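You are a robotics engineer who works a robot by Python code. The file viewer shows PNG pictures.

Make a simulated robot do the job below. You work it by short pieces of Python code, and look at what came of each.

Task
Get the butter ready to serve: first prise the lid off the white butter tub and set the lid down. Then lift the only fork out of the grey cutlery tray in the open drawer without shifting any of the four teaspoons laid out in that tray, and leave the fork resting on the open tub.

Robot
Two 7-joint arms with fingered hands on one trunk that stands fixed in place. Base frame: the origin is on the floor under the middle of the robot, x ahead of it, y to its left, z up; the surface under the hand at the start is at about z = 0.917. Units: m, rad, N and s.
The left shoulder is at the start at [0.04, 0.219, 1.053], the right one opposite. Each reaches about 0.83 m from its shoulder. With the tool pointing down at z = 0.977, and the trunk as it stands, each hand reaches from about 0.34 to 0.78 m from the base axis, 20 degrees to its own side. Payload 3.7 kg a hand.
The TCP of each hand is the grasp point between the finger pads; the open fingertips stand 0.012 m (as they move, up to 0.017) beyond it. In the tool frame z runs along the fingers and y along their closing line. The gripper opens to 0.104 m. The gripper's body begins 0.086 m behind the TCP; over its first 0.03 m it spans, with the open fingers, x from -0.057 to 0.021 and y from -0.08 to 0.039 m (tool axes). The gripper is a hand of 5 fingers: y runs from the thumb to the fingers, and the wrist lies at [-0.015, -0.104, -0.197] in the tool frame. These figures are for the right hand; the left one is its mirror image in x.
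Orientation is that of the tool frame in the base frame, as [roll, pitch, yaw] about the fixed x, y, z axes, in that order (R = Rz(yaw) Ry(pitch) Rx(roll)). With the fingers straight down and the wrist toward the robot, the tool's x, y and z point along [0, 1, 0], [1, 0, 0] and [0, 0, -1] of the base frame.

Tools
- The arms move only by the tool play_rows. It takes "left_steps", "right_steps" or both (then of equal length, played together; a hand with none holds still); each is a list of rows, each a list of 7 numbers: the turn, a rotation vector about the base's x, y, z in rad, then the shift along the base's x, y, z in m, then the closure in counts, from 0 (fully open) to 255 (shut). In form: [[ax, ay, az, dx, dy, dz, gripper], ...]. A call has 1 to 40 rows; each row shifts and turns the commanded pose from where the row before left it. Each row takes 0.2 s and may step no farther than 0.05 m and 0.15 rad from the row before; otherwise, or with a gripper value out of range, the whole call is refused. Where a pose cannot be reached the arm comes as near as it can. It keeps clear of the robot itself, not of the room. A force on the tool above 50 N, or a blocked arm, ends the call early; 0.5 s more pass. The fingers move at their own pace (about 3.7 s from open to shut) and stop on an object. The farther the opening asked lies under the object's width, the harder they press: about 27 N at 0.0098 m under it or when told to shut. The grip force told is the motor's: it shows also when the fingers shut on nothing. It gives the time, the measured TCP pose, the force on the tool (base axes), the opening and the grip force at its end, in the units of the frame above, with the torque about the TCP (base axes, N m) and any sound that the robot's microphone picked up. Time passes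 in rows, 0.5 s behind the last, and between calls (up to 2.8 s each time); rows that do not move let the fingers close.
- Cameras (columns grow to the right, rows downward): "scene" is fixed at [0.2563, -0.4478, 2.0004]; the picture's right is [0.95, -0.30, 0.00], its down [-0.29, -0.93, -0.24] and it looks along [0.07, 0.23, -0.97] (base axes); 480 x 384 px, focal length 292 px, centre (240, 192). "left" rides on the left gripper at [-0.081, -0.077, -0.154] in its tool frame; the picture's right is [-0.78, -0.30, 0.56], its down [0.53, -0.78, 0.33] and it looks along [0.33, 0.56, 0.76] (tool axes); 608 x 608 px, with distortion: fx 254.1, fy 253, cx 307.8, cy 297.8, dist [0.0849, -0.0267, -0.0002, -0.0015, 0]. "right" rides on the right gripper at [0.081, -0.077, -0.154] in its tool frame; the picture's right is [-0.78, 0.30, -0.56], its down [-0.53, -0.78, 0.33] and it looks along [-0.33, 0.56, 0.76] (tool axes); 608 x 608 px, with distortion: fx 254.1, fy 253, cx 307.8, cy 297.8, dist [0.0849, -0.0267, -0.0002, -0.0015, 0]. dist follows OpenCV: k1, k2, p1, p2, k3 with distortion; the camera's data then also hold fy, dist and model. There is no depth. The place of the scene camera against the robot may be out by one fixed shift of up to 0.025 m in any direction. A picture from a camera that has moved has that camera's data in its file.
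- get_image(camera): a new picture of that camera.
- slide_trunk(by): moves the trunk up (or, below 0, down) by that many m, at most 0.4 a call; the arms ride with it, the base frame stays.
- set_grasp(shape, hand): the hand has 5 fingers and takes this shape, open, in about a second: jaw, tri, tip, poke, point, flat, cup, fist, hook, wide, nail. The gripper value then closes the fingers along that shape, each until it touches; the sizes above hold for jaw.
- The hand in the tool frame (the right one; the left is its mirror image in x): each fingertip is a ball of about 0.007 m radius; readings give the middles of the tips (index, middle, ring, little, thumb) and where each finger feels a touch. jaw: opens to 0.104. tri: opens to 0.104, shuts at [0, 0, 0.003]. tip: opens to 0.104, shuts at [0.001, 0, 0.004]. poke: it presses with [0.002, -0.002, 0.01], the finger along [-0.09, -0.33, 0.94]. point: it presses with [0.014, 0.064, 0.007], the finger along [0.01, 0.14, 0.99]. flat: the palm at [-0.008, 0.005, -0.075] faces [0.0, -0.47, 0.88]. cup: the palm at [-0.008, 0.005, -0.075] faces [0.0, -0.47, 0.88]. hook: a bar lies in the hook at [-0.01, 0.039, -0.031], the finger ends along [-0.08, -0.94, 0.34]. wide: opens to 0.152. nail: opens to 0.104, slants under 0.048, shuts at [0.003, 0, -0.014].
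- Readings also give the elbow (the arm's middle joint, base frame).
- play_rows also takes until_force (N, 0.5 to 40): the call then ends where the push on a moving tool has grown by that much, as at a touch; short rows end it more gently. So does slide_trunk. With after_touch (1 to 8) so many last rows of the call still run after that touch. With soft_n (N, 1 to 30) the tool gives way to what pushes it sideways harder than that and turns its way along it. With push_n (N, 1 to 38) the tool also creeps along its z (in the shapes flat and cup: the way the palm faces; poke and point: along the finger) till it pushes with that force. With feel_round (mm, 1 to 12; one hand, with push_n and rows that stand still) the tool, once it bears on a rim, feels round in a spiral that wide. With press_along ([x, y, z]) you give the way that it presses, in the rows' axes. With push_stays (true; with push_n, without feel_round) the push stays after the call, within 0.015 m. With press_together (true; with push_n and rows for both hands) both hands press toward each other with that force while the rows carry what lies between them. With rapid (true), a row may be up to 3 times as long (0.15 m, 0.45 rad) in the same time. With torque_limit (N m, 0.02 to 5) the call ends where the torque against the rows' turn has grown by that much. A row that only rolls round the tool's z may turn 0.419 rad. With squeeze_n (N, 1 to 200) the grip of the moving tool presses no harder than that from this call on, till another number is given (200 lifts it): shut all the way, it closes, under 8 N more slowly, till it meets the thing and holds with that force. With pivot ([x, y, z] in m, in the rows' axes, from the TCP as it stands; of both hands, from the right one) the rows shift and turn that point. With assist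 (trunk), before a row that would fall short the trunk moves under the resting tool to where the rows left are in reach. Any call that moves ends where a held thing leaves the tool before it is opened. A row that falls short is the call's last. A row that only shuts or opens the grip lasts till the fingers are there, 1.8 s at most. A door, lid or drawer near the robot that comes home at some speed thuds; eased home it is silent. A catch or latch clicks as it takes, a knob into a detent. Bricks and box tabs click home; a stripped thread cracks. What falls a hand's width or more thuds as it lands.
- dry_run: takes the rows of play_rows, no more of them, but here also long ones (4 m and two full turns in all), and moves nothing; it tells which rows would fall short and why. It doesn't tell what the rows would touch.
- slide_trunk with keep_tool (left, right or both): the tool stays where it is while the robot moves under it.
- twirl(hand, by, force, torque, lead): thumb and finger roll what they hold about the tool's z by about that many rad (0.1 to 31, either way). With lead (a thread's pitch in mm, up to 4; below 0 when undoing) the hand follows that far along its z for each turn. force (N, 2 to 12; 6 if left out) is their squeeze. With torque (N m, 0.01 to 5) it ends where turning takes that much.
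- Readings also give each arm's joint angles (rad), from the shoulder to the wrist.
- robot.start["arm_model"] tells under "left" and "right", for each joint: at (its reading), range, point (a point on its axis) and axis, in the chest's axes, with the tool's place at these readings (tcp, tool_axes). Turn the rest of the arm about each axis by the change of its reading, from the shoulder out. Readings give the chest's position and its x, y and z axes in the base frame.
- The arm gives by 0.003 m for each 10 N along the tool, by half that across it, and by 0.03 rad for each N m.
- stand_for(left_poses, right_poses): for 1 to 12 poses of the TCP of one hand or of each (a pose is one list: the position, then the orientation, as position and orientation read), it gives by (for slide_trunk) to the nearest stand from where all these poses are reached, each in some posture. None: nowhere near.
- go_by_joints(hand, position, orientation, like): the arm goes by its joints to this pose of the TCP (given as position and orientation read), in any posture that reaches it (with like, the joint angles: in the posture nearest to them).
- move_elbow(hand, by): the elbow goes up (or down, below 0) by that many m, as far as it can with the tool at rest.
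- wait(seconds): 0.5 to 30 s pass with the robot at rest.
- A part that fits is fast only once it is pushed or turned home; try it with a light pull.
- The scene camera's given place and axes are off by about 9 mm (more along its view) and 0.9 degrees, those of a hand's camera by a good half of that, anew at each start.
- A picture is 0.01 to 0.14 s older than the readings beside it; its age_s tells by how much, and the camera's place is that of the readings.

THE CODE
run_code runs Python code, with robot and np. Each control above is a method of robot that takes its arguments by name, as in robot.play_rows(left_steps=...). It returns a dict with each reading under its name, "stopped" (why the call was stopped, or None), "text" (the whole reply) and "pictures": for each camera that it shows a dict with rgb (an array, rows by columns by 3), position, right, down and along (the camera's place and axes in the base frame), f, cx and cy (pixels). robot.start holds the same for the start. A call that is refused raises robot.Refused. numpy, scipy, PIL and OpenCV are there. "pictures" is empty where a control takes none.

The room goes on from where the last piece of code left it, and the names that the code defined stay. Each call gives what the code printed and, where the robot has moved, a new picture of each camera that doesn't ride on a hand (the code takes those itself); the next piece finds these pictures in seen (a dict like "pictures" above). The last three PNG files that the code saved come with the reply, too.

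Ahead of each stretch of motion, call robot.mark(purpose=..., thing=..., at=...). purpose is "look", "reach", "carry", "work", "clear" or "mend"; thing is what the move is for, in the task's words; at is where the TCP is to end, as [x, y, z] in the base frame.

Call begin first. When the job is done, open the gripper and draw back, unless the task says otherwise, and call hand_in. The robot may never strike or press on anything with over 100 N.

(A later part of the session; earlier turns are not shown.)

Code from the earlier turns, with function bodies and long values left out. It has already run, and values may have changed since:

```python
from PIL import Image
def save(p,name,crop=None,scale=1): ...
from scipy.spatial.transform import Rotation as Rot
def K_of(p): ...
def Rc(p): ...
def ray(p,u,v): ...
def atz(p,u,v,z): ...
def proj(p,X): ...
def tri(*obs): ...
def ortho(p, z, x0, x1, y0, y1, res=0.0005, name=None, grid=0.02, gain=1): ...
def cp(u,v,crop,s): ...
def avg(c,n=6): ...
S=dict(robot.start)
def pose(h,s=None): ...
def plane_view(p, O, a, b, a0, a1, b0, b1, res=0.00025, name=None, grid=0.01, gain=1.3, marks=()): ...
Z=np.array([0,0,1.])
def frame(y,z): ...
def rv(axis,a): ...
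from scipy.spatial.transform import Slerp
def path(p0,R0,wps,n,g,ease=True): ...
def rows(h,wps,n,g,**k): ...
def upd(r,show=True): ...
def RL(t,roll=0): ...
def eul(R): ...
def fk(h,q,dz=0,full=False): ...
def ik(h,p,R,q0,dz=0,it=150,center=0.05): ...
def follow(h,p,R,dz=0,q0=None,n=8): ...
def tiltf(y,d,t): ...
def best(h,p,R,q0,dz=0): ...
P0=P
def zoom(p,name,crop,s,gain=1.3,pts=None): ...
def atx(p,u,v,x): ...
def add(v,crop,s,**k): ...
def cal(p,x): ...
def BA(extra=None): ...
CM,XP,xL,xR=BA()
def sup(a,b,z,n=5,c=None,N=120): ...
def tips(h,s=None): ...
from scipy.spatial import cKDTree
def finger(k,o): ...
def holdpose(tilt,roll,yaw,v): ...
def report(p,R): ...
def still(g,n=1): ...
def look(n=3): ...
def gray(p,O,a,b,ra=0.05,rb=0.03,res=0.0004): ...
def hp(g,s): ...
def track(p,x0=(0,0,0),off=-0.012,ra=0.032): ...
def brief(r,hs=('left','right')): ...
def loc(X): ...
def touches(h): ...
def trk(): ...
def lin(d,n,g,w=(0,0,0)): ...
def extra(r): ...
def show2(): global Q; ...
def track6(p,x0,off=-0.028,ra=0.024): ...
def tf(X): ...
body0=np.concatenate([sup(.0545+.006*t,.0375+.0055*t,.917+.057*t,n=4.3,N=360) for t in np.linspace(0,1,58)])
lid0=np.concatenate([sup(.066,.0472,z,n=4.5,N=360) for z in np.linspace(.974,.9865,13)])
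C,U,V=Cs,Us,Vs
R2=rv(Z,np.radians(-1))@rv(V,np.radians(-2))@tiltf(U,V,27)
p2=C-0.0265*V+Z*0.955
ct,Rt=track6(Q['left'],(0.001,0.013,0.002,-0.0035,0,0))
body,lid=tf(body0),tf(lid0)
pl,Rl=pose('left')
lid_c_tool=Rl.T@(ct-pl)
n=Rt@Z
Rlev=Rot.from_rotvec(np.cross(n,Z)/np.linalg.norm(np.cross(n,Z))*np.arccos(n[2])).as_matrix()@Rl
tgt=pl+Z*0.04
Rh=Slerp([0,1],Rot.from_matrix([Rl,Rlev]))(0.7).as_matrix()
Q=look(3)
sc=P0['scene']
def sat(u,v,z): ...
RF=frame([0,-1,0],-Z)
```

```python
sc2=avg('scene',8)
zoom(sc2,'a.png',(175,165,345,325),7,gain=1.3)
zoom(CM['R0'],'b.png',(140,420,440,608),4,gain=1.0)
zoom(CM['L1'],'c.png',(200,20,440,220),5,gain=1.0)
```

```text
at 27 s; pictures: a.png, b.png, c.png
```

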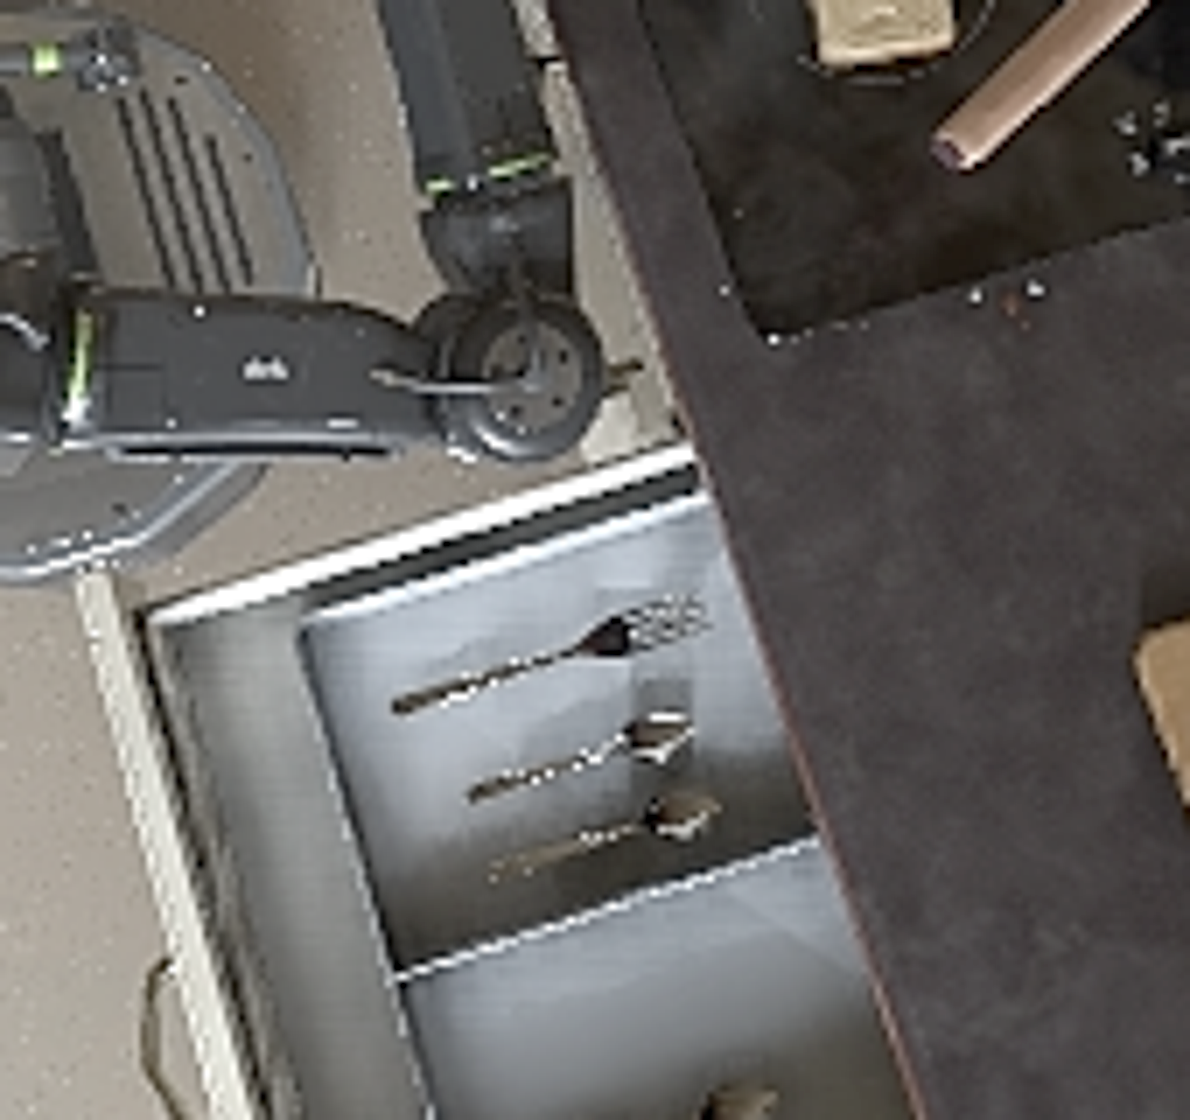

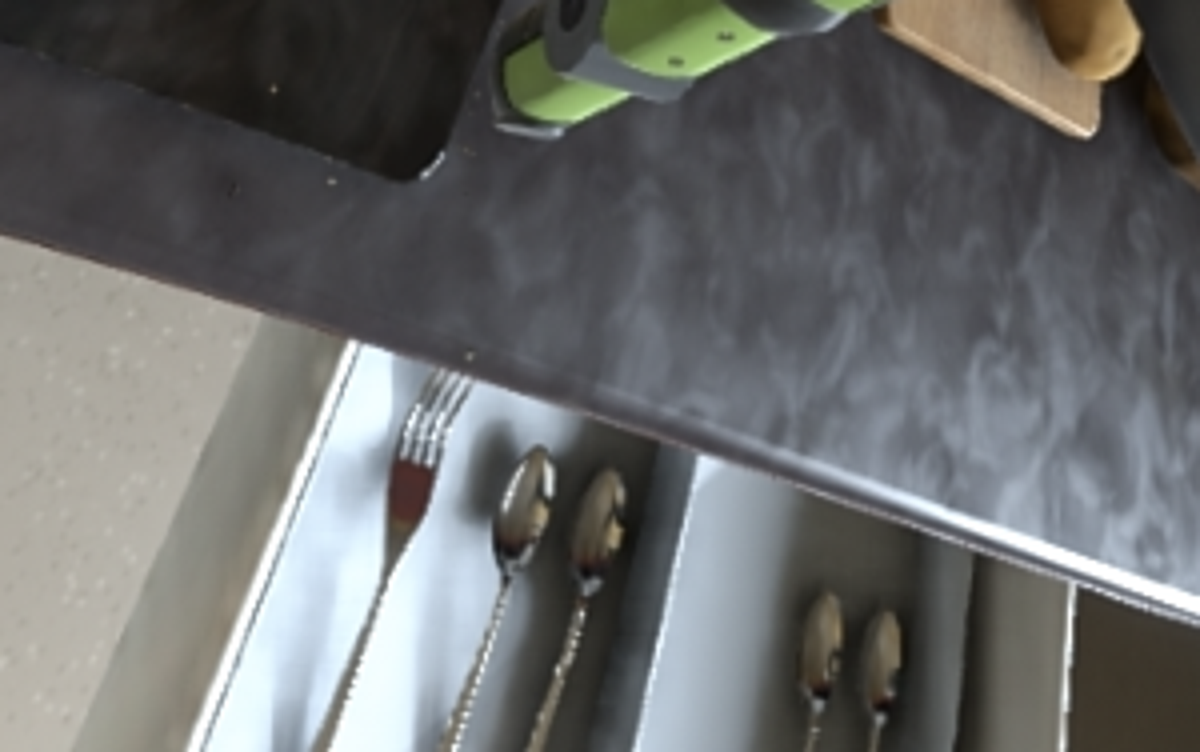

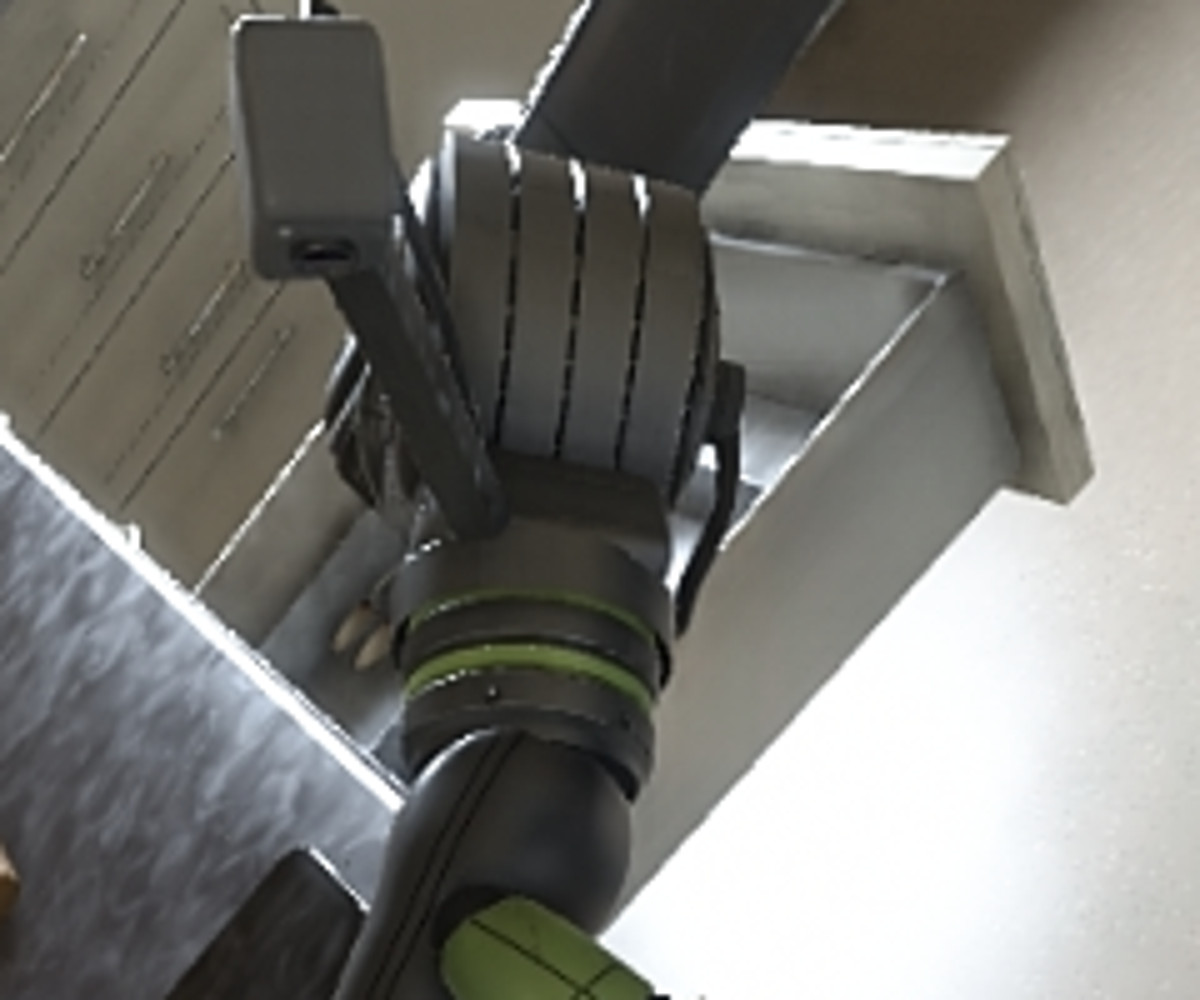

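```python
def xline(*obs):
    A=[];b=[]
    for p,u,v in obs:
        o,d=ray(p,u,v); n=np.array([-d[2],d[1]]); n/=np.linalg.norm(n); A.append(n); b.append(n@o[1:])
    s=np.linalg.lstsq(np.array(A),np.array(b),rcond=None)[0]; return s,np.array(A)@s-b
r0=lambda u,v:(CM['R0'],*cp(u,v,(140,420),4)); l1=lambda u,v:(CM['L1'],*cp(u,v,(200,20),5)); s2=lambda u,v:(sc2,*cp(u,v,(175,165),7))
print('crumb',atz(*r0(332,182),0.913),atz(*s2(725,290),0.913),atz(*r0(274,89),0.918),atz(*s2(739,213),0.918))
print('wall',xline(r0(283,525),l1(830,415)),xline(r0(283,525),l1(830,415),s2(450,520)))
print('wall bottom',xline(r0(168,520),l1(830,675),s2(450,525)))
print('front corner',tri(l1(1008,138),s2(72,578)))
print('far wall',xline(r0(1070,650),l1(260,505)))
print('tine root',tri(r0(414,463),s2(630,633)))
pl,Rl=pose('left'); pr,Rr=pose('right')
RLset=rv(Z,np.radians(7))@rv(U,np.radians(-3))@Rl
lidc=np.array([0.518,0.012,0]); pLset=lidc-RLset@lid_c_tool; pLset[2]=0.917+0.012
print(pLset)
pRmid=np.array([0.40,-0.30,1.02]); Rmid=rv(Z,np.radians(-35))@frame([1,0,0],-Z)
pRh=np.array([0.32,-0.445,0.84])
WR=[(pr-0.06*V+Z*0.012,Rr),(np.array([0.45,-0.12,1.0]),tiltf(U,V,50)),(np.array([0.37,-0.34,0.98]),rv(Z,np.radians(-25))@tiltf(U,V,65)),(np.array([0.325,-0.44,0.91]),rv(Z,np.radians(-62))@tiltf(U,V,76)),(pRh,RF)]
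R_=rows('right',WR,28,45)
L=still(62,4)+rows('left',[(np.r_[pLset[:2]+[0,0.012],1.015],RLset),(pLset+Z*0.012,RLset)],20,62)+still(62,4)
print(np.linalg.norm(np.array(R_)[:,:3],axis=1).max(),np.linalg.norm(np.array(R_)[:,3:6],axis=1).max())
print(robot.dry_run(left_steps=L,right_steps=R_)['text'])
def poses(h,rw):
    p,R=pose(h); out=[]
    for w in rw: p=p+w[3:6]; R=rv(w[:3],1)@R; out.append((p,R))
    return out
q=np.array(S['right_joint angles'])
for (p,R),(p2,_) in zip(poses('right',R_),poses('left',L)):
    q,e,m,el=ik('right',p,R,q,it=20,center=0.01); t=np.array(S['right_fingertips'])@R.T+p
    print(p,'L',p2,'mid',t[1],'lit',t[3],'th',t[4],q[4:6].round(2),el.round(2))
```

```text
crumb [ 0.4619 -0.2927  0.913 ] [ 0.4582 -0.2846  0.913 ] [ 0.4811 -0.2563  0.918 ] [ 0.4785 -0.2473  0.918 ]
wall (array([-0.3598,  0.8335]), array([-0., -0.])) (array([-0.3538,  0.8392]), array([ 0.0031, -0.0017, -0.0019]))
wall bottom (array([-0.3475,  0.7468]), array([ 0.0007, -0.0003, -0.0004]))
front corner (array([ 0.081 , -0.3261,  0.8726]), [np.float64(0.0059784942387767215), np.float64(0.005978494238776655)])
far wall (array([-0.8192,  0.8324]), array([-0., -0.]))
tine root (array([ 0.3682, -0.442 ,  0.7601]), [np.float64(0.0034998803375824224), np.float64(0.0034998803375823834)])
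[0.5092 0.0126 0.929 ]
0.12844221794456814 0.03689275797689577
every row is in reach
left fingertips at the last pose, as now bent (base frame): [[0.498, -0.037, 0.936], [0.515, -0.039, 0.936], [0.532, -0.042, 0.94], [0.547, -0.04, 0.954], [0.517, 0.066, 0.94]]
right fingertips at the last pose, as now bent (base frame): [[0.326, -0.514, 0.843], [0.309, -0.515, 0.843], [0.292, -0.516, 0.846], [0.277, -0.513, 0.867], [0.32, -0.375, 0.844]]
[0.51   0.1119 0.9556] L [0.512 0.148 1.029] mid [0.5754 0.0859 0.9492] lit [0.5642 0.0525 0.9322] th [0.4414 0.1273 0.9547] [-2.82  1.1 ] [ 0.33 -0.32  0.96]
[0.5063 0.0972 0.9586] L [0.512 0.148 1.029] mid [0.5717 0.0712 0.9523] lit [0.5605 0.0378 0.9353] th [0.4377 0.1125 0.9578] [-2.8  1.1] [ 0.32 -0.33  0.96]
[0.5019 0.0796 0.9622] L [0.512 0.148 1.029] mid [0.5673 0.0537 0.9559] lit [0.5561 0.0202 0.9389] th [0.4333 0.095  0.9614] [-2.77  1.09] [ 0.31 -0.35  0.96]
[0.4968 0.0595 0.9663] L [0.512 0.148 1.029] mid [0.5622 0.0336 0.96  ] lit [ 0.5509 -0.0001  0.9434] th [0.4282 0.0749 0.9655] [-2.73  1.09] [ 0.31 -0.37  0.97]
[0.4912 0.0371 0.9713] L [0.5118 0.1407 1.029 ] mid [0.5565 0.011  0.9652] lit [ 0.5451 -0.0234  0.9504] th [0.4226 0.0522 0.9709] [-2.63  1.11] [ 0.3  -0.39  0.98]
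[0.4851 0.0125 0.9773] L [0.5116 0.1312 1.0289] mid [ 0.5504 -0.0138  0.9714] lit [ 0.5388 -0.0489  0.9585] th [0.4165 0.0275 0.9774] [-2.53  1.12] [ 0.29 -0.41  1.  ]
[ 0.4786 -0.0139  0.9839] L [0.5113 0.1199 1.0286] mid [ 0.5438 -0.0404  0.9782] lit [ 0.5321 -0.0762  0.9674] th [0.4099 0.0009 0.9845] [-2.41  1.13] [ 0.28 -0.43  1.02]
[ 0.4715 -0.042   0.9904] L [0.511  0.1074 1.0282] mid [ 0.5367 -0.0686  0.9849] lit [ 0.5249 -0.105   0.9765] th [ 0.4028 -0.0273  0.9915] [-2.28  1.14] [ 0.26 -0.45  1.03]
[ 0.4638 -0.0714  0.9959] L [0.5107 0.0941 1.0276] mid [ 0.529  -0.0981  0.9906] lit [ 0.5171 -0.135   0.9847] th [ 0.3951 -0.0568  0.9975] [-2.16  1.16] [ 0.24 -0.46  1.04]
[ 0.4553 -0.1019  0.9994] L [0.5104 0.0806 1.0267] mid [ 0.5205 -0.1288  0.9944] lit [ 0.5086 -0.1659  0.991 ] th [ 0.3866 -0.0874  1.0016] [-2.04  1.17] [ 0.22 -0.48  1.05]
[ 0.4459 -0.1333  0.9999] L [0.5101 0.0674 1.0254] mid [ 0.5103 -0.162   0.995 ] lit [ 0.4975 -0.199   0.9938] th [ 0.3776 -0.1171  1.0028] [-1.97  1.21] [ 0.2  -0.49  1.06]
[ 0.4351 -0.1667  0.999 ] L [0.5098 0.0552 1.0239] mid [ 0.4974 -0.1994  0.994 ] lit [ 0.4823 -0.2356  0.9943] th [ 0.3679 -0.1461  1.0024] [-1.92  1.25] [ 0.17 -0.51  1.06]
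[ 0.4232 -0.2012  0.9971] L [0.5095 0.0444 1.022 ] mid [ 0.4832 -0.238   0.9923] lit [ 0.4659 -0.2731  0.9941] th [ 0.3575 -0.1763  1.0008] [-1.89  1.28] [ 0.14 -0.52  1.06]
[ 0.4107 -0.2358  0.9944] L [0.5094 0.0355 1.0199] mid [ 0.4682 -0.2766  0.9899] lit [ 0.4487 -0.3104  0.9932] th [ 0.3468 -0.2066  0.9983] [-1.85  1.32] [ 0.11 -0.53  1.06]
[ 0.3981 -0.2693  0.9909] L [0.5093 0.0287 1.0174] mid [ 0.4528 -0.3138  0.9869] lit [ 0.4313 -0.3461  0.9917] th [ 0.3363 -0.2359  0.9948] [-1.83  1.34] [ 0.08 -0.53  1.06]
[ 0.386  -0.3005  0.9868] L [0.5092 0.0244 1.0148] mid [ 0.4377 -0.3485  0.9835] lit [ 0.4143 -0.3792  0.9898] th [ 0.3265 -0.2632  0.9905] [-1.82  1.37] [ 0.05 -0.54  1.06]
[ 0.3748 -0.3283  0.9823] L [0.5092 0.0213 1.0094] mid [ 0.4234 -0.3795  0.9798] lit [ 0.3982 -0.4086  0.9875] th [ 0.3178 -0.2873  0.9857] [-1.82  1.39] [ 0.03 -0.54  1.06]
[ 0.3646 -0.3529  0.9768] L [0.5092 0.0186 1.0005] mid [ 0.408  -0.4086  0.9746] lit [ 0.3804 -0.4349  0.9836] th [ 0.3119 -0.3065  0.9804] [-1.85  1.45] [ 0.02 -0.54  1.06]
[ 0.3542 -0.3777  0.9676] L [0.5092 0.0164 0.9895] mid [ 0.3903 -0.4383  0.9653] lit [ 0.36   -0.4608  0.9758] th [ 0.3077 -0.3251  0.9718] [-1.89  1.52] [ 0.01 -0.53  1.06]
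[ 0.3442 -0.4005  0.9555] L [0.5092 0.0148 0.9777] mid [ 0.3729 -0.465   0.9534] lit [ 0.3405 -0.4836  0.9653] th [ 0.3044 -0.3428  0.96  ] [-1.94  1.57] [-0.   -0.53  1.06]
[ 0.3358 -0.4193  0.9417] L [0.5092 0.0137 0.9663] mid [ 0.357  -0.4867  0.9401] lit [ 0.3231 -0.5013  0.9532] th [ 0.3028 -0.3574  0.9461] [-1.99  1.62] [-0.01 -0.53  1.06]
[ 0.3294 -0.4326  0.9271] L [0.5092 0.013  0.956 ] mid [ 0.3433 -0.5018  0.9262] lit [ 0.3085 -0.5125  0.9405] th [ 0.3033 -0.3674  0.9312] [-2.04  1.68] [-0.   -0.53  1.07]
[ 0.3255 -0.4394  0.9128] L [0.5092 0.0127 0.9474] mid [ 0.3325 -0.5097  0.9127] lit [ 0.2971 -0.5167  0.928 ] th [ 0.3061 -0.3719  0.9164] [-2.09  1.75] [ 0.01 -0.53  1.07]
[ 0.3234 -0.4417  0.898 ] L [0.5092 0.0126 0.941 ] mid [ 0.3254 -0.5123  0.8984] lit [ 0.2906 -0.5167  0.9158] th [ 0.309  -0.373   0.9019] [-2.1   1.83] [ 0.03 -0.54  1.06]
[ 0.3218 -0.4433  0.8817] L [0.5092 0.0126 0.941 ] mid [ 0.3196 -0.5139  0.8826] lit [ 0.2857 -0.5161  0.9021] th [ 0.3117 -0.3739  0.8859] [-2.1   1.89] [ 0.04 -0.54  1.06]
[ 0.3207 -0.4444  0.8658] L [0.5092 0.0126 0.941 ] mid [ 0.315  -0.5147  0.8674] lit [ 0.282  -0.5151  0.8886] th [ 0.3145 -0.3745  0.8699] [-2.11  1.94] [ 0.06 -0.54  1.05]
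[ 0.3201 -0.4449  0.8516] L [0.5092 0.0126 0.941 ] mid [ 0.3115 -0.5149  0.8539] lit [ 0.2795 -0.5137  0.8765] th [ 0.3172 -0.3747  0.8555] [-2.11  1.97] [ 0.07 -0.53  1.05]
[ 0.32  -0.445  0.84 ] L [0.5092 0.0126 0.941 ] mid [ 0.309  -0.5147  0.8429] lit [ 0.2779 -0.5123  0.8666] th [ 0.3196 -0.3748  0.8437] [-2.11  1.99] [ 0.08 -0.53  1.05]
at 27 s; pictures: scene
```

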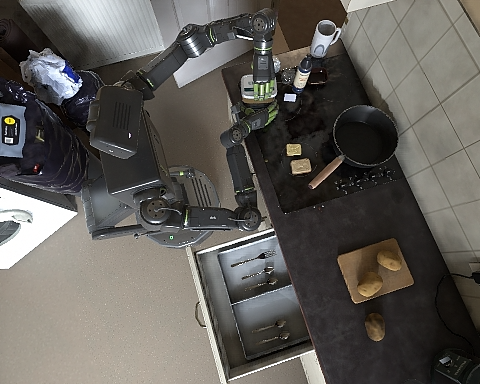

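```python
pRh=np.array([0.32,-0.447,0.845]); WR[-1]=(pRh,RF)
R_=rows('right',WR,28,45)
for i,w in enumerate(R_): w[6]=45. if i<8 else 80.
L=still(62,4)+rows('left',[(np.r_[pLset[:2]+[0,0.012],1.015],RLset),(pLset+Z*0.008,RLset)],24,62)
robot.mark(purpose='carry',thing='lid of the butter tub',at=[float(x) for x in pLset])
r=brief(robot.play_rows(left_steps=L,right_steps=R_))
if not r['stopped']:
    r=brief(robot.play_rows(left_steps=lin(-0.013*Z,7,62),until_force=2.0),('left',))
print(tips('left'))
Q=look(4); SH=dict(S); QH=Q
save(Q['left'],'a.png',scale=2); save(Q['right'],'b.png',scale=2)
```

```text
t 33.6 stopped None {}
  left [0.5109, 0.0117, 0.9375] [-3.114, -0.003, -0.126] F [-0.7, -0.2, -0.1] M [-0.04, 0.01, 0.02] open 0.0897 grip 27.2 touch [[-0.0059, 0.0463, 0.0016], [0.0107, 0.046, 0.0034], [0.0271, 0.0451, 0.0007], None, [0.0006, -0.0495, 0.0019]]
  right [0.3193, -0.4477, 0.8458] [3.139, 0.001, 0.006] F [-0.1, 0.5, 0.5] M [0.01, -0.01, -0.01] open 0.1056 grip 0.0 touch None
t 35.2 stopped stopped in row 6 (left hand): the force on the tool changed by as much as was asked; the commanded pose now lies on the row's line, as far along as the tool got {}
  left [0.5104, 0.0117, 0.9306] [-3.115, -0.002, -0.126] F [-0.9, -0.5, -0.2] M [-0.1, -0.02, 0.03] open 0.0897 grip 27.2 touch [[-0.007, 0.0464, 0.001], [0.0108, 0.0471, 0.0038], [0.0273, 0.0455, 0.0016], None, [0.0, -0.0495, 0.0024]]
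[[ 0.4986 -0.0382  0.9248]
 [ 0.5153 -0.0398  0.9243]
 [ 0.5302 -0.0426  0.9285]
 [ 0.5471 -0.041   0.9433]
 [ 0.5171  0.0651  0.9292]]
at 35 s; pictures: scene, a.png, b.png
```

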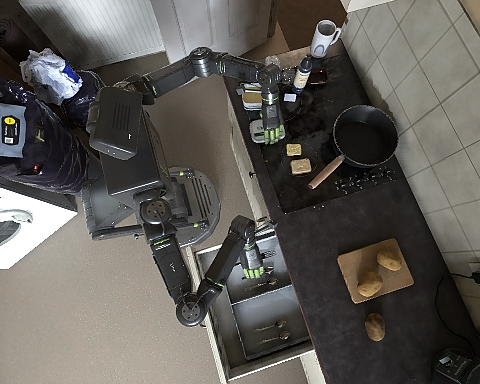

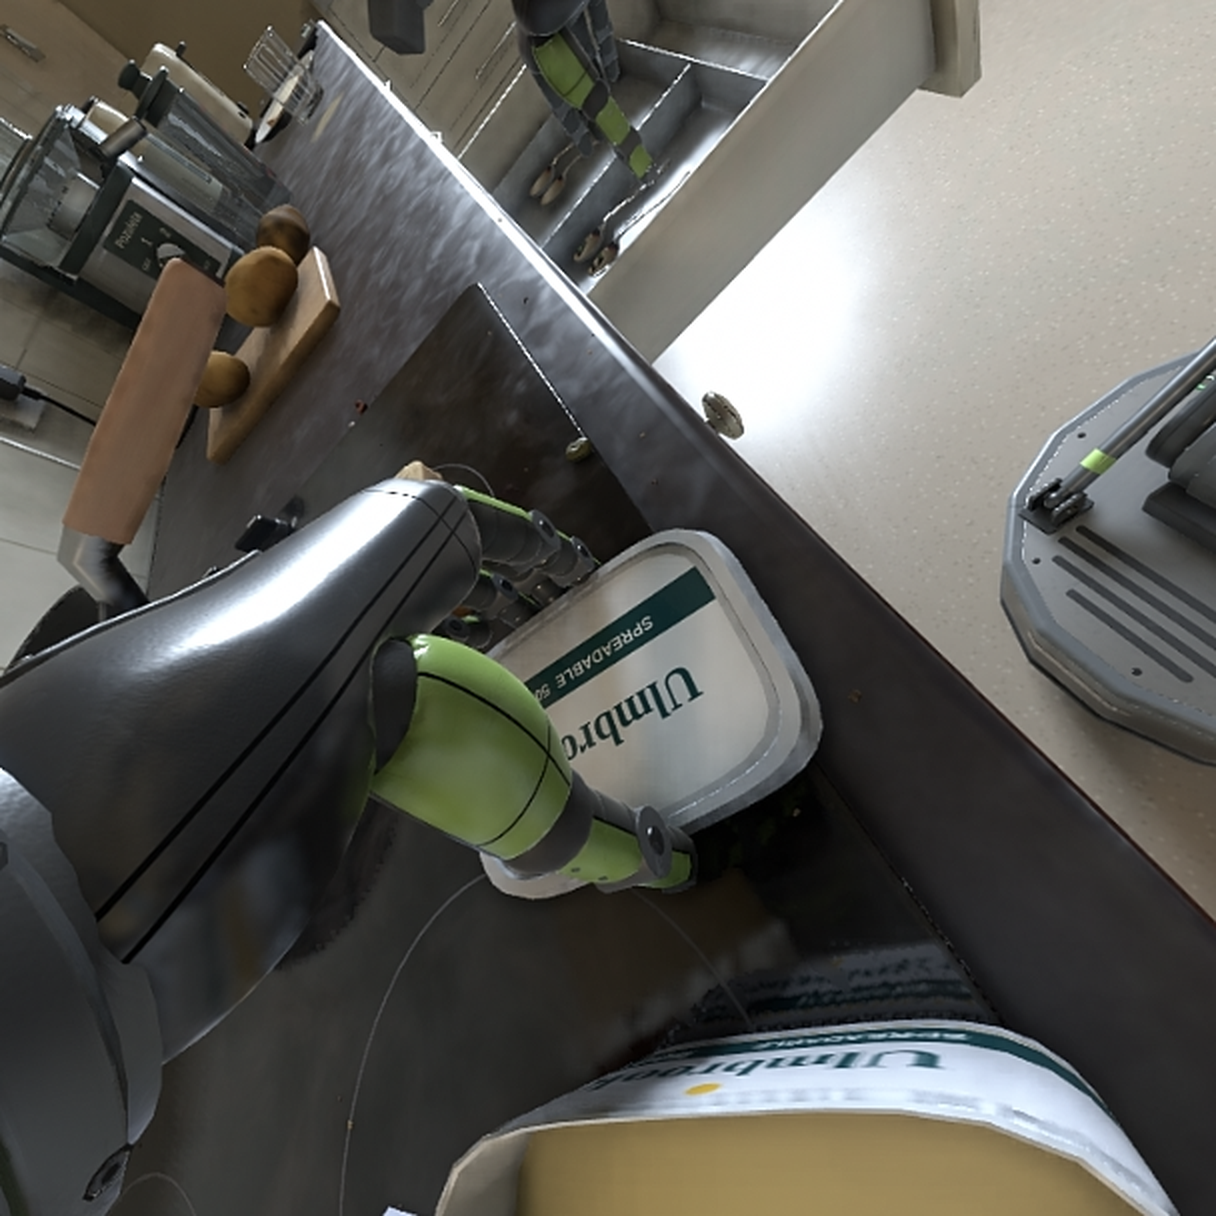

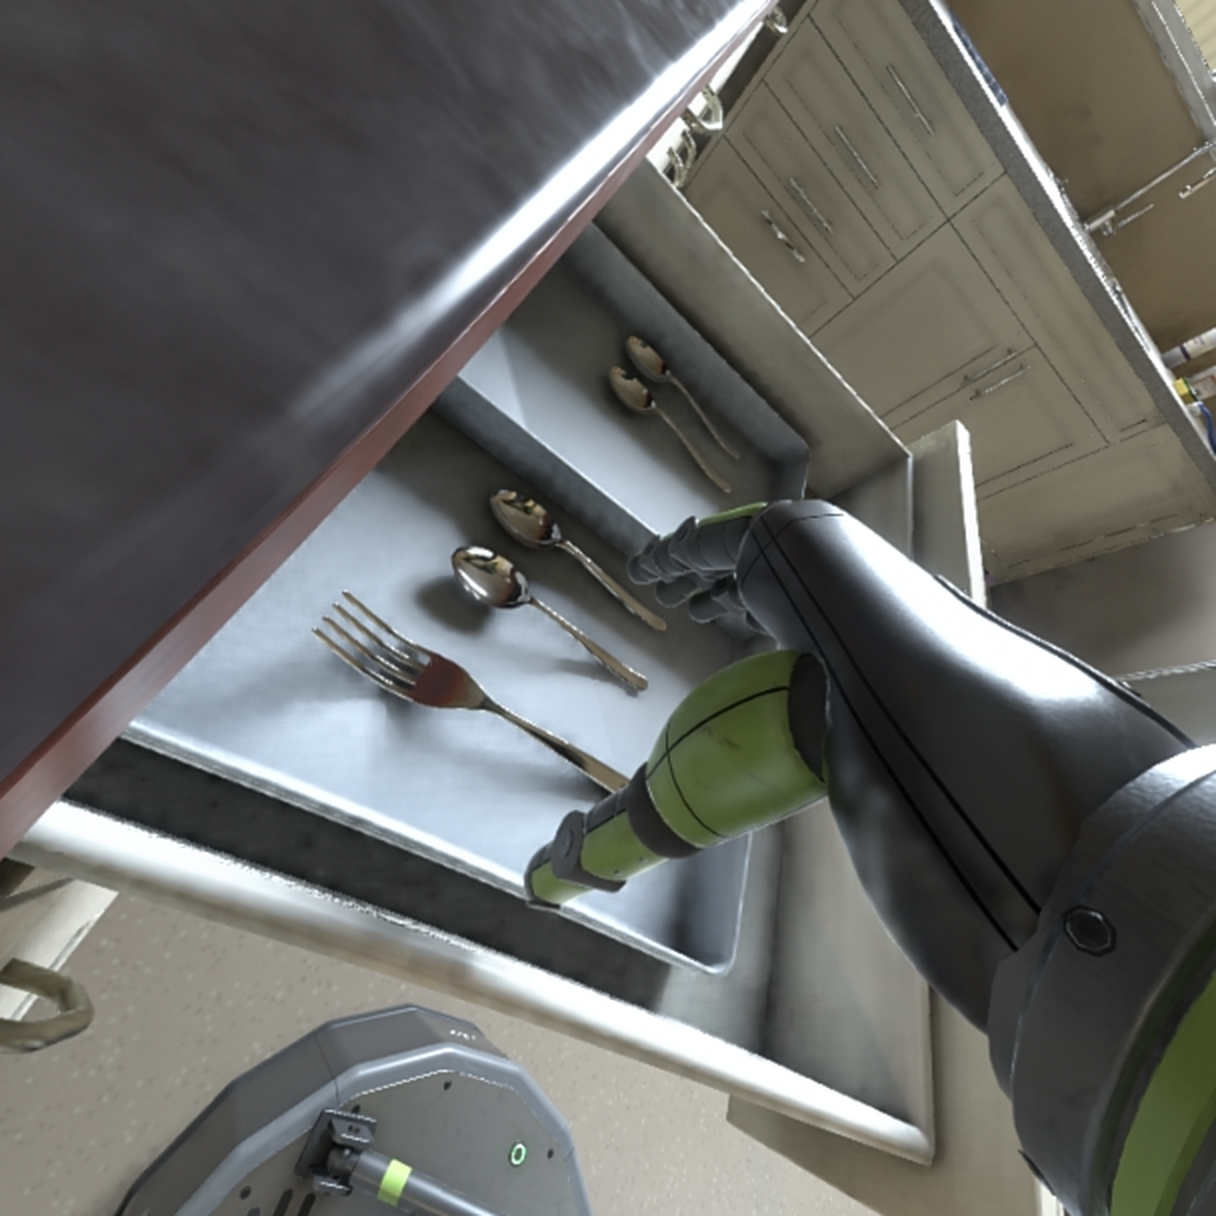

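```python
pl,Rl=pose('left')
pLrest=np.array([0.45,0.34,1.06]); RLrest=rv([1,0,0],np.radians(-20))@Rl
L=still(0,1)+rows('left',[(pl+Z*0.04,Rl),(pl+[-0.005,0.02,0.10],Rl),(pLrest,RLrest)],17,0)
d=robot.dry_run(left_steps=L); print(d['text'], RLrest)
if d['text'].startswith('every'):
    robot.mark(purpose='clear',thing='lid of the butter tub',at=[float(x) for x in pLrest])
    r=brief(robot.play_rows(left_steps=still(0,1)),('left',))
    if S['left_opening']>0.1:
        r=brief(robot.play_rows(left_steps=L[1:]))
    Q=look(4); save(Q['left'],'a.png',scale=2)
    zoom(avg('scene'),'b.png',(215,45,345,185),7)
zoom(Q['right'],'c.png',(140,220,380,420),6,gain=1.1)
```

```text
every row is in reach
left fingertips at the last pose, as now bent (base frame): [[0.437, 0.291, 1.072], [0.454, 0.289, 1.072], [0.47, 0.289, 1.076], [0.486, 0.295, 1.09], [0.456, 0.39, 1.04]] [[ 0.9921 -0.1256  0.0053]
 [-0.1174 -0.941  -0.3173]
 [ 0.0449  0.3142 -0.9483]]
t 36.8 stopped None {}
  left [0.5105, 0.0119, 0.9303] [-3.114, -0.002, -0.124] F [0.2, -0.1, 0.48] M [0.0, 0.02, 0.02] open 0.0981 grip 0.0 touch None
at 37 s; pictures: scene, a.png, b.png, c.png
```

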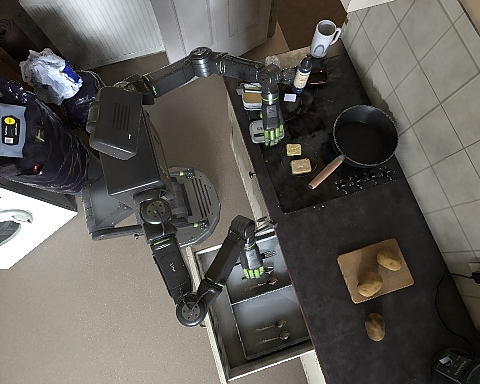

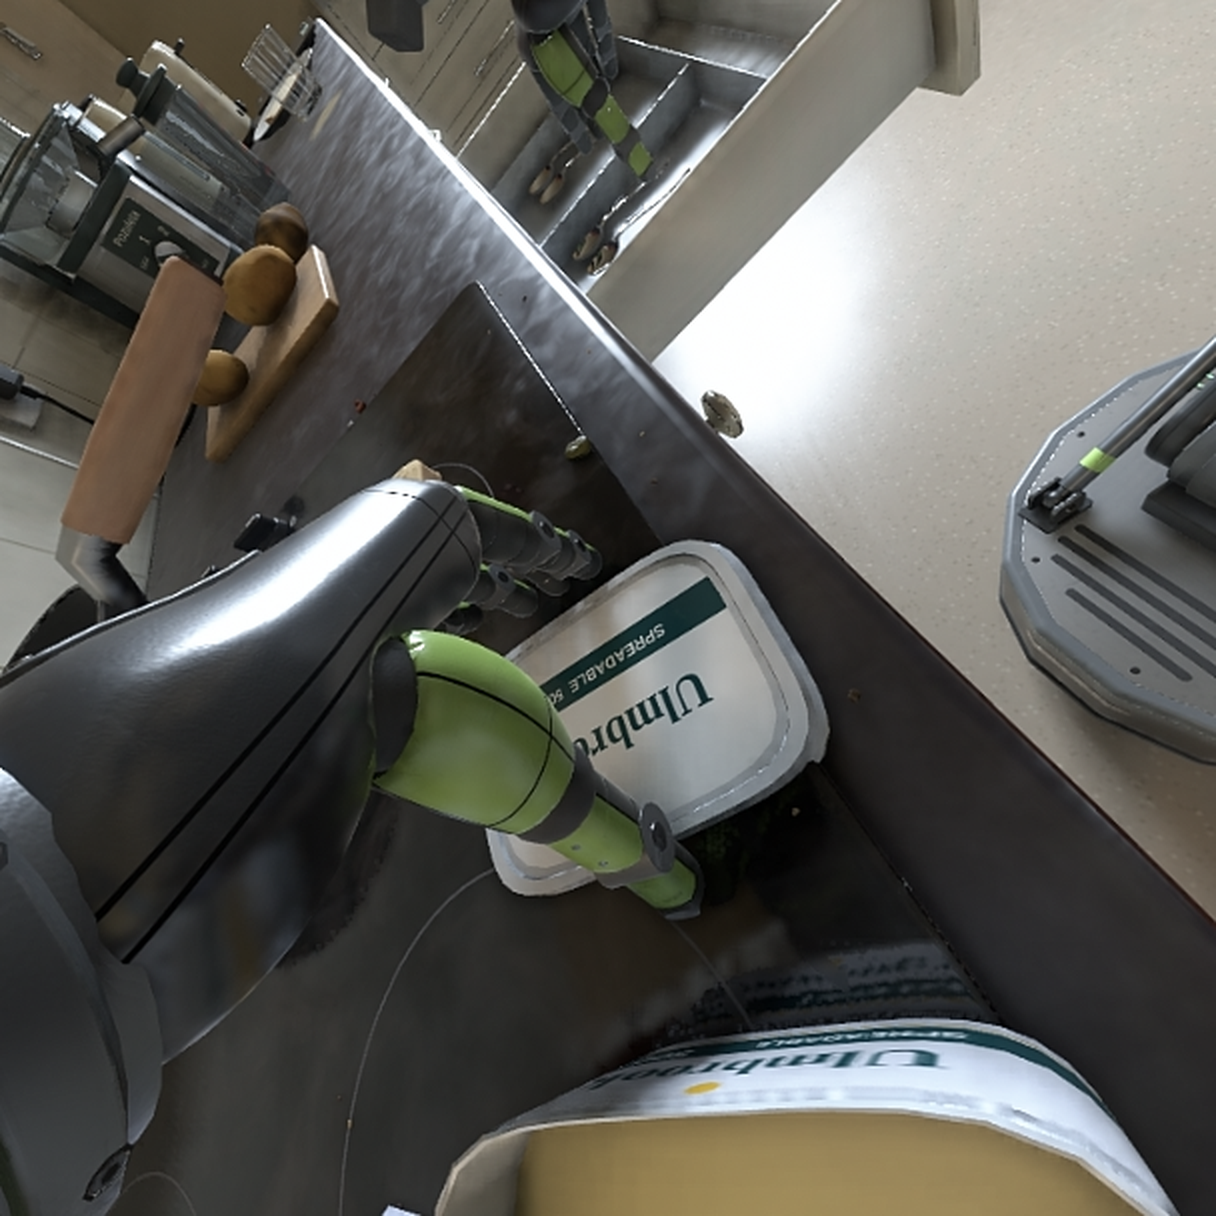

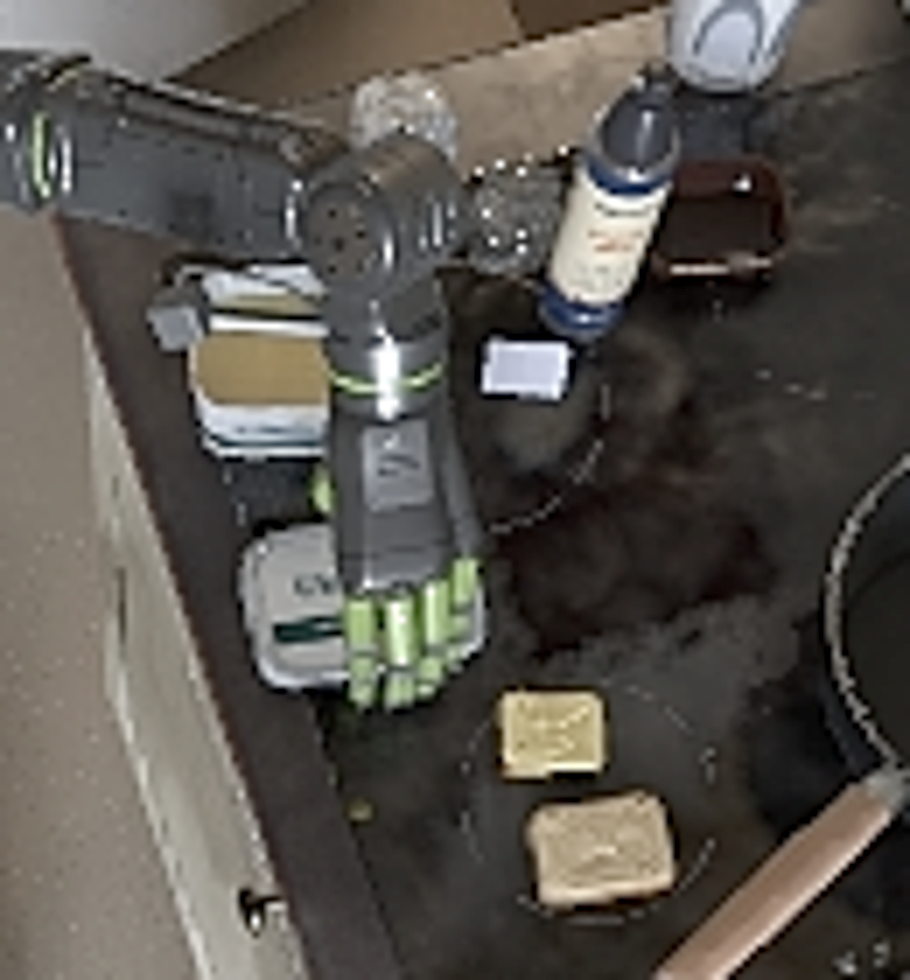

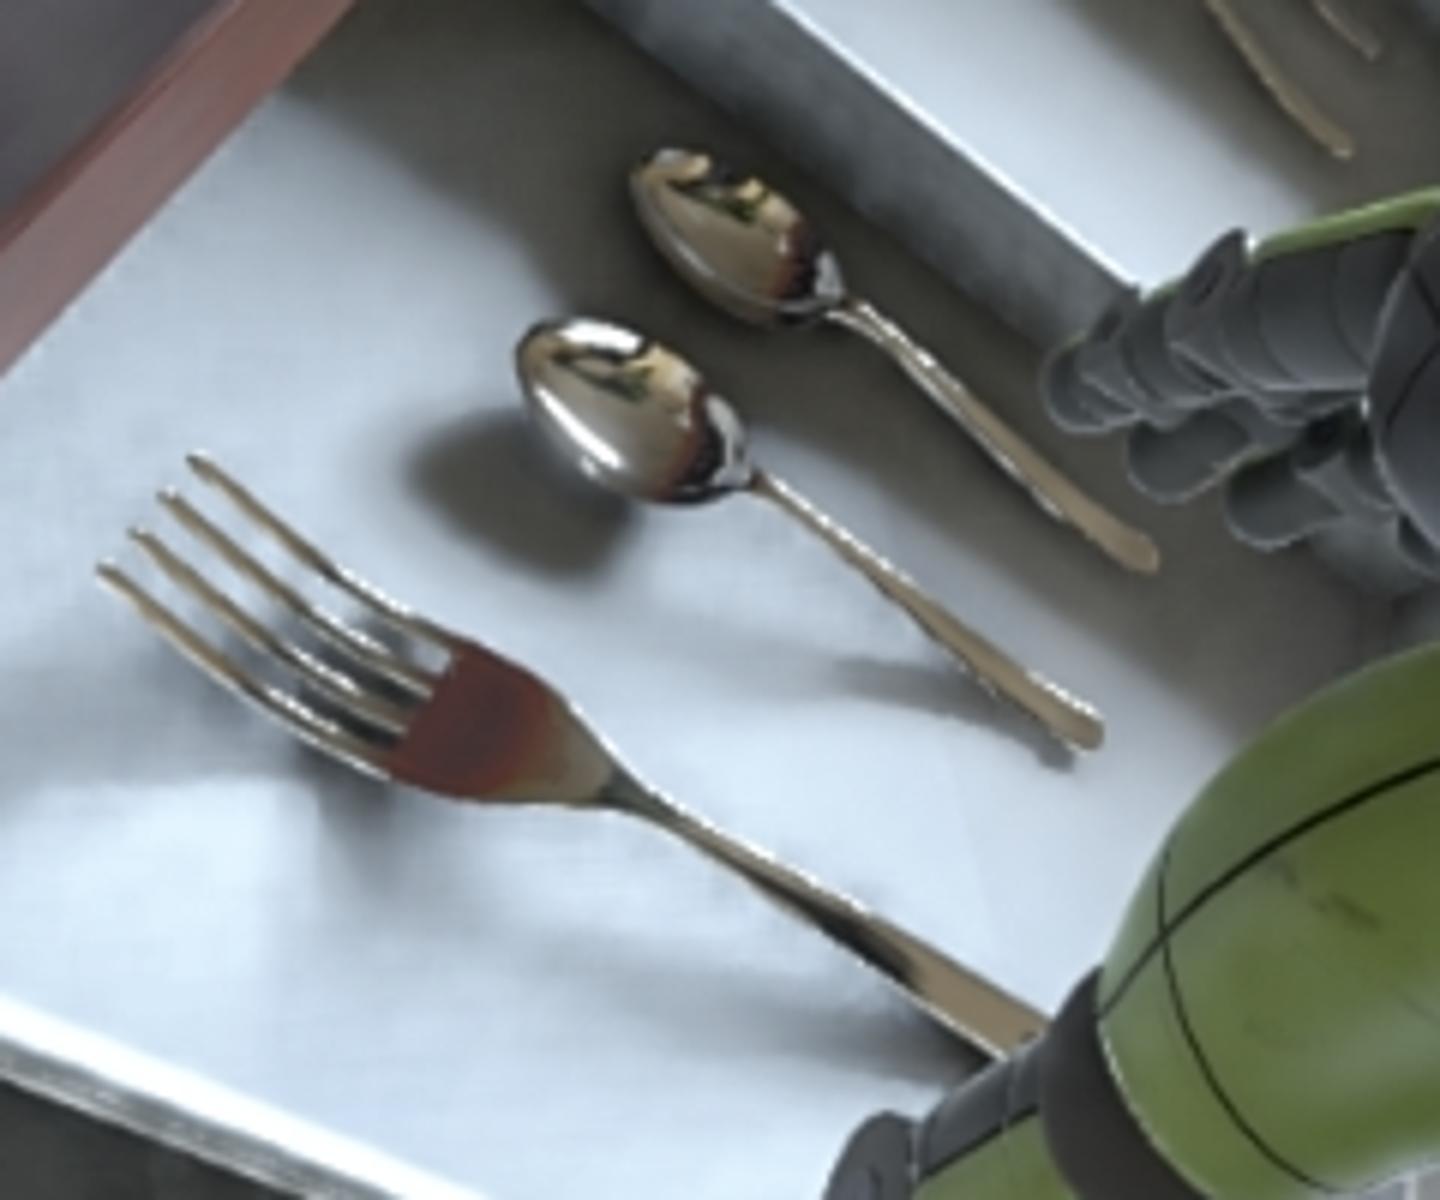

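```python
RHv=Q['right']; rh=lambda u,v:(RHv,*cp(u,v,(140,220),6))
print('tine root',tri(rh(421,705),r0(414,463)))
print('spoon1 neck',tri(rh(757,480),r0(508,577)), 'spoon2 neck',tri(rh(845,308),r0(586,598)))
print('tine root w scene',tri(rh(421,705),s2(630,633)),'spoon end',tri(rh(1100,742),s2(467,799)))
O=np.array([0.32,-0.445,0.755]); ex=np.array([1.,0,0]); ey=np.array([0,1.,0])
a=plane_view(RHv,O,ex,-ey,-0.125,0.115,-0.03,0.075,res=0.0002,gain=1)
b=plane_view(CM['R0'],O,ex,-ey,-0.125,0.115,-0.03,0.075,res=0.0002,gain=1)
c=plane_view(sc2,O,ex,-ey,-0.125,0.115,-0.03,0.075,res=0.0002,gain=1)
for im,n in zip((a,b,c),'abc'): Image.fromarray(im).save(n+'.png')
```

```text
tine root (array([ 0.3685, -0.4544,  0.7405]), [np.float64(0.0007961247763031661), np.float64(0.0007961247763033189)])
spoon1 neck (array([ 0.3375, -0.5251,  0.7389]), [np.float64(0.0008696373009459183), np.float64(0.0008696373009458398)]) spoon2 neck (array([ 0.3449, -0.5492,  0.7709]), [np.float64(0.00019465022596157675), np.float64(0.000194650225961542)])
tine root w scene (array([ 0.3686, -0.4432,  0.7672]), [np.float64(0.004965534695571586), np.float64(0.00496553469557151)]) spoon end (array([ 0.2479, -0.506 ,  0.753 ]), [np.float64(0.005194103571745863), np.float64(0.005194103571745898)])
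at 37 s; pictures: a.png, b.png, c.png
```

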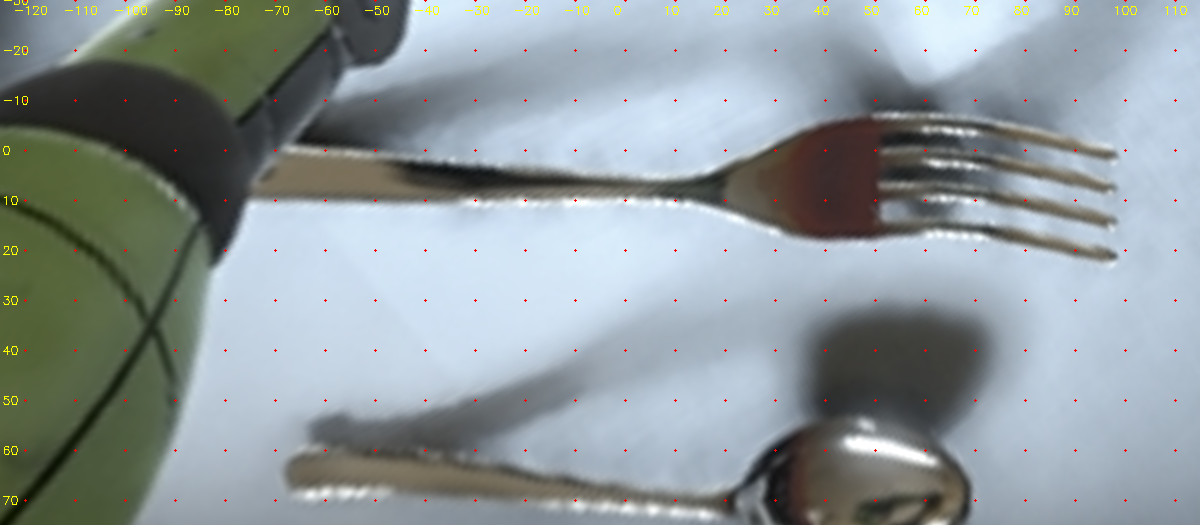

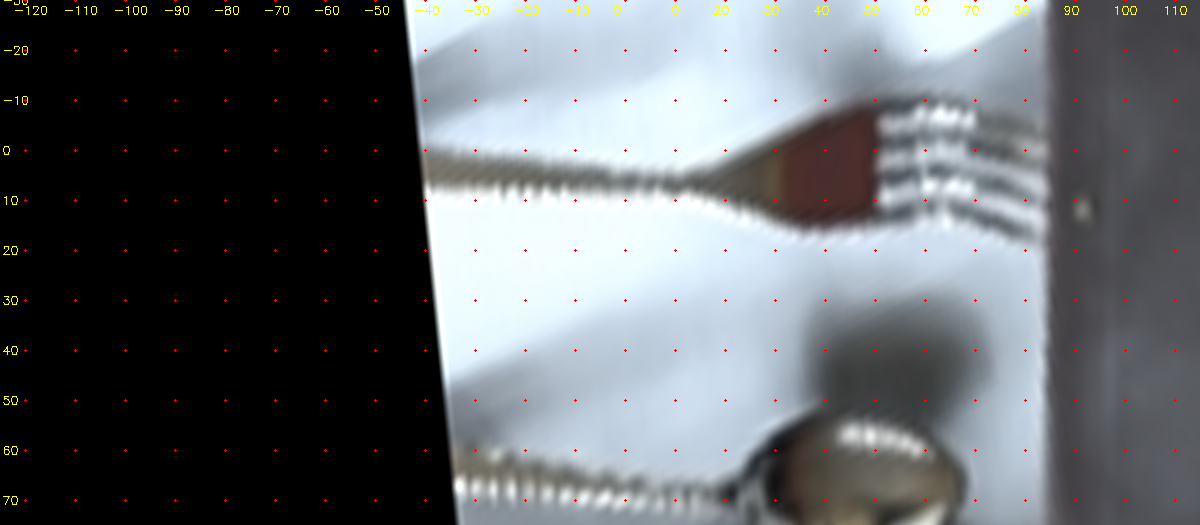

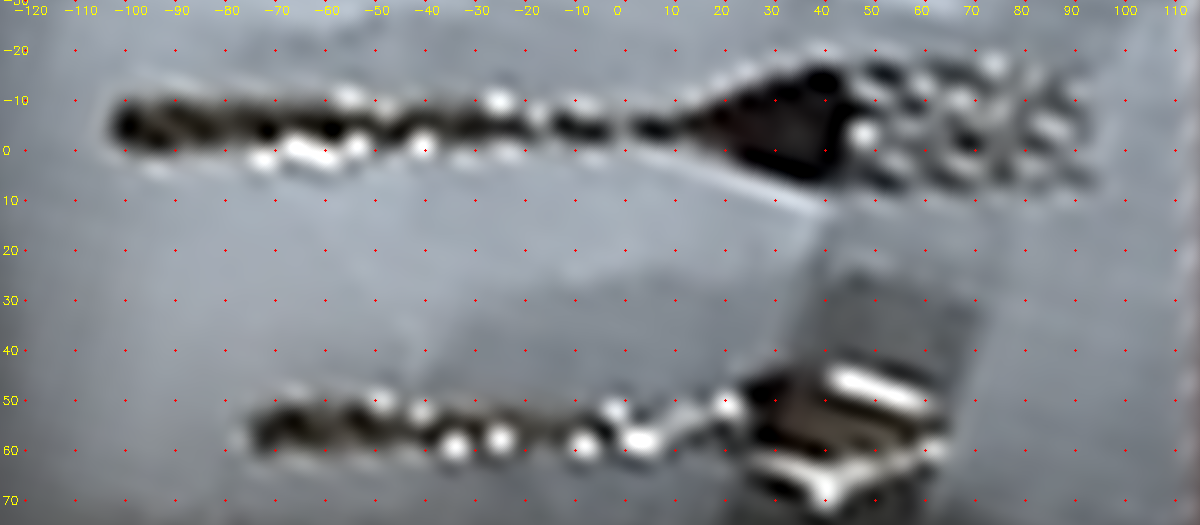

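```python
L2v=Q['left']
zoom(L2v,'a.png',(220,0,420,170),7,gain=1.3)
zoom(RHv,'b.png',(280,140,500,290),6,gain=1.3)
zoom(sc2,'c.png',(180,235,330,384),7,gain=1.3)
```

```text
at 37 s; pictures: a.png, b.png, c.png
```

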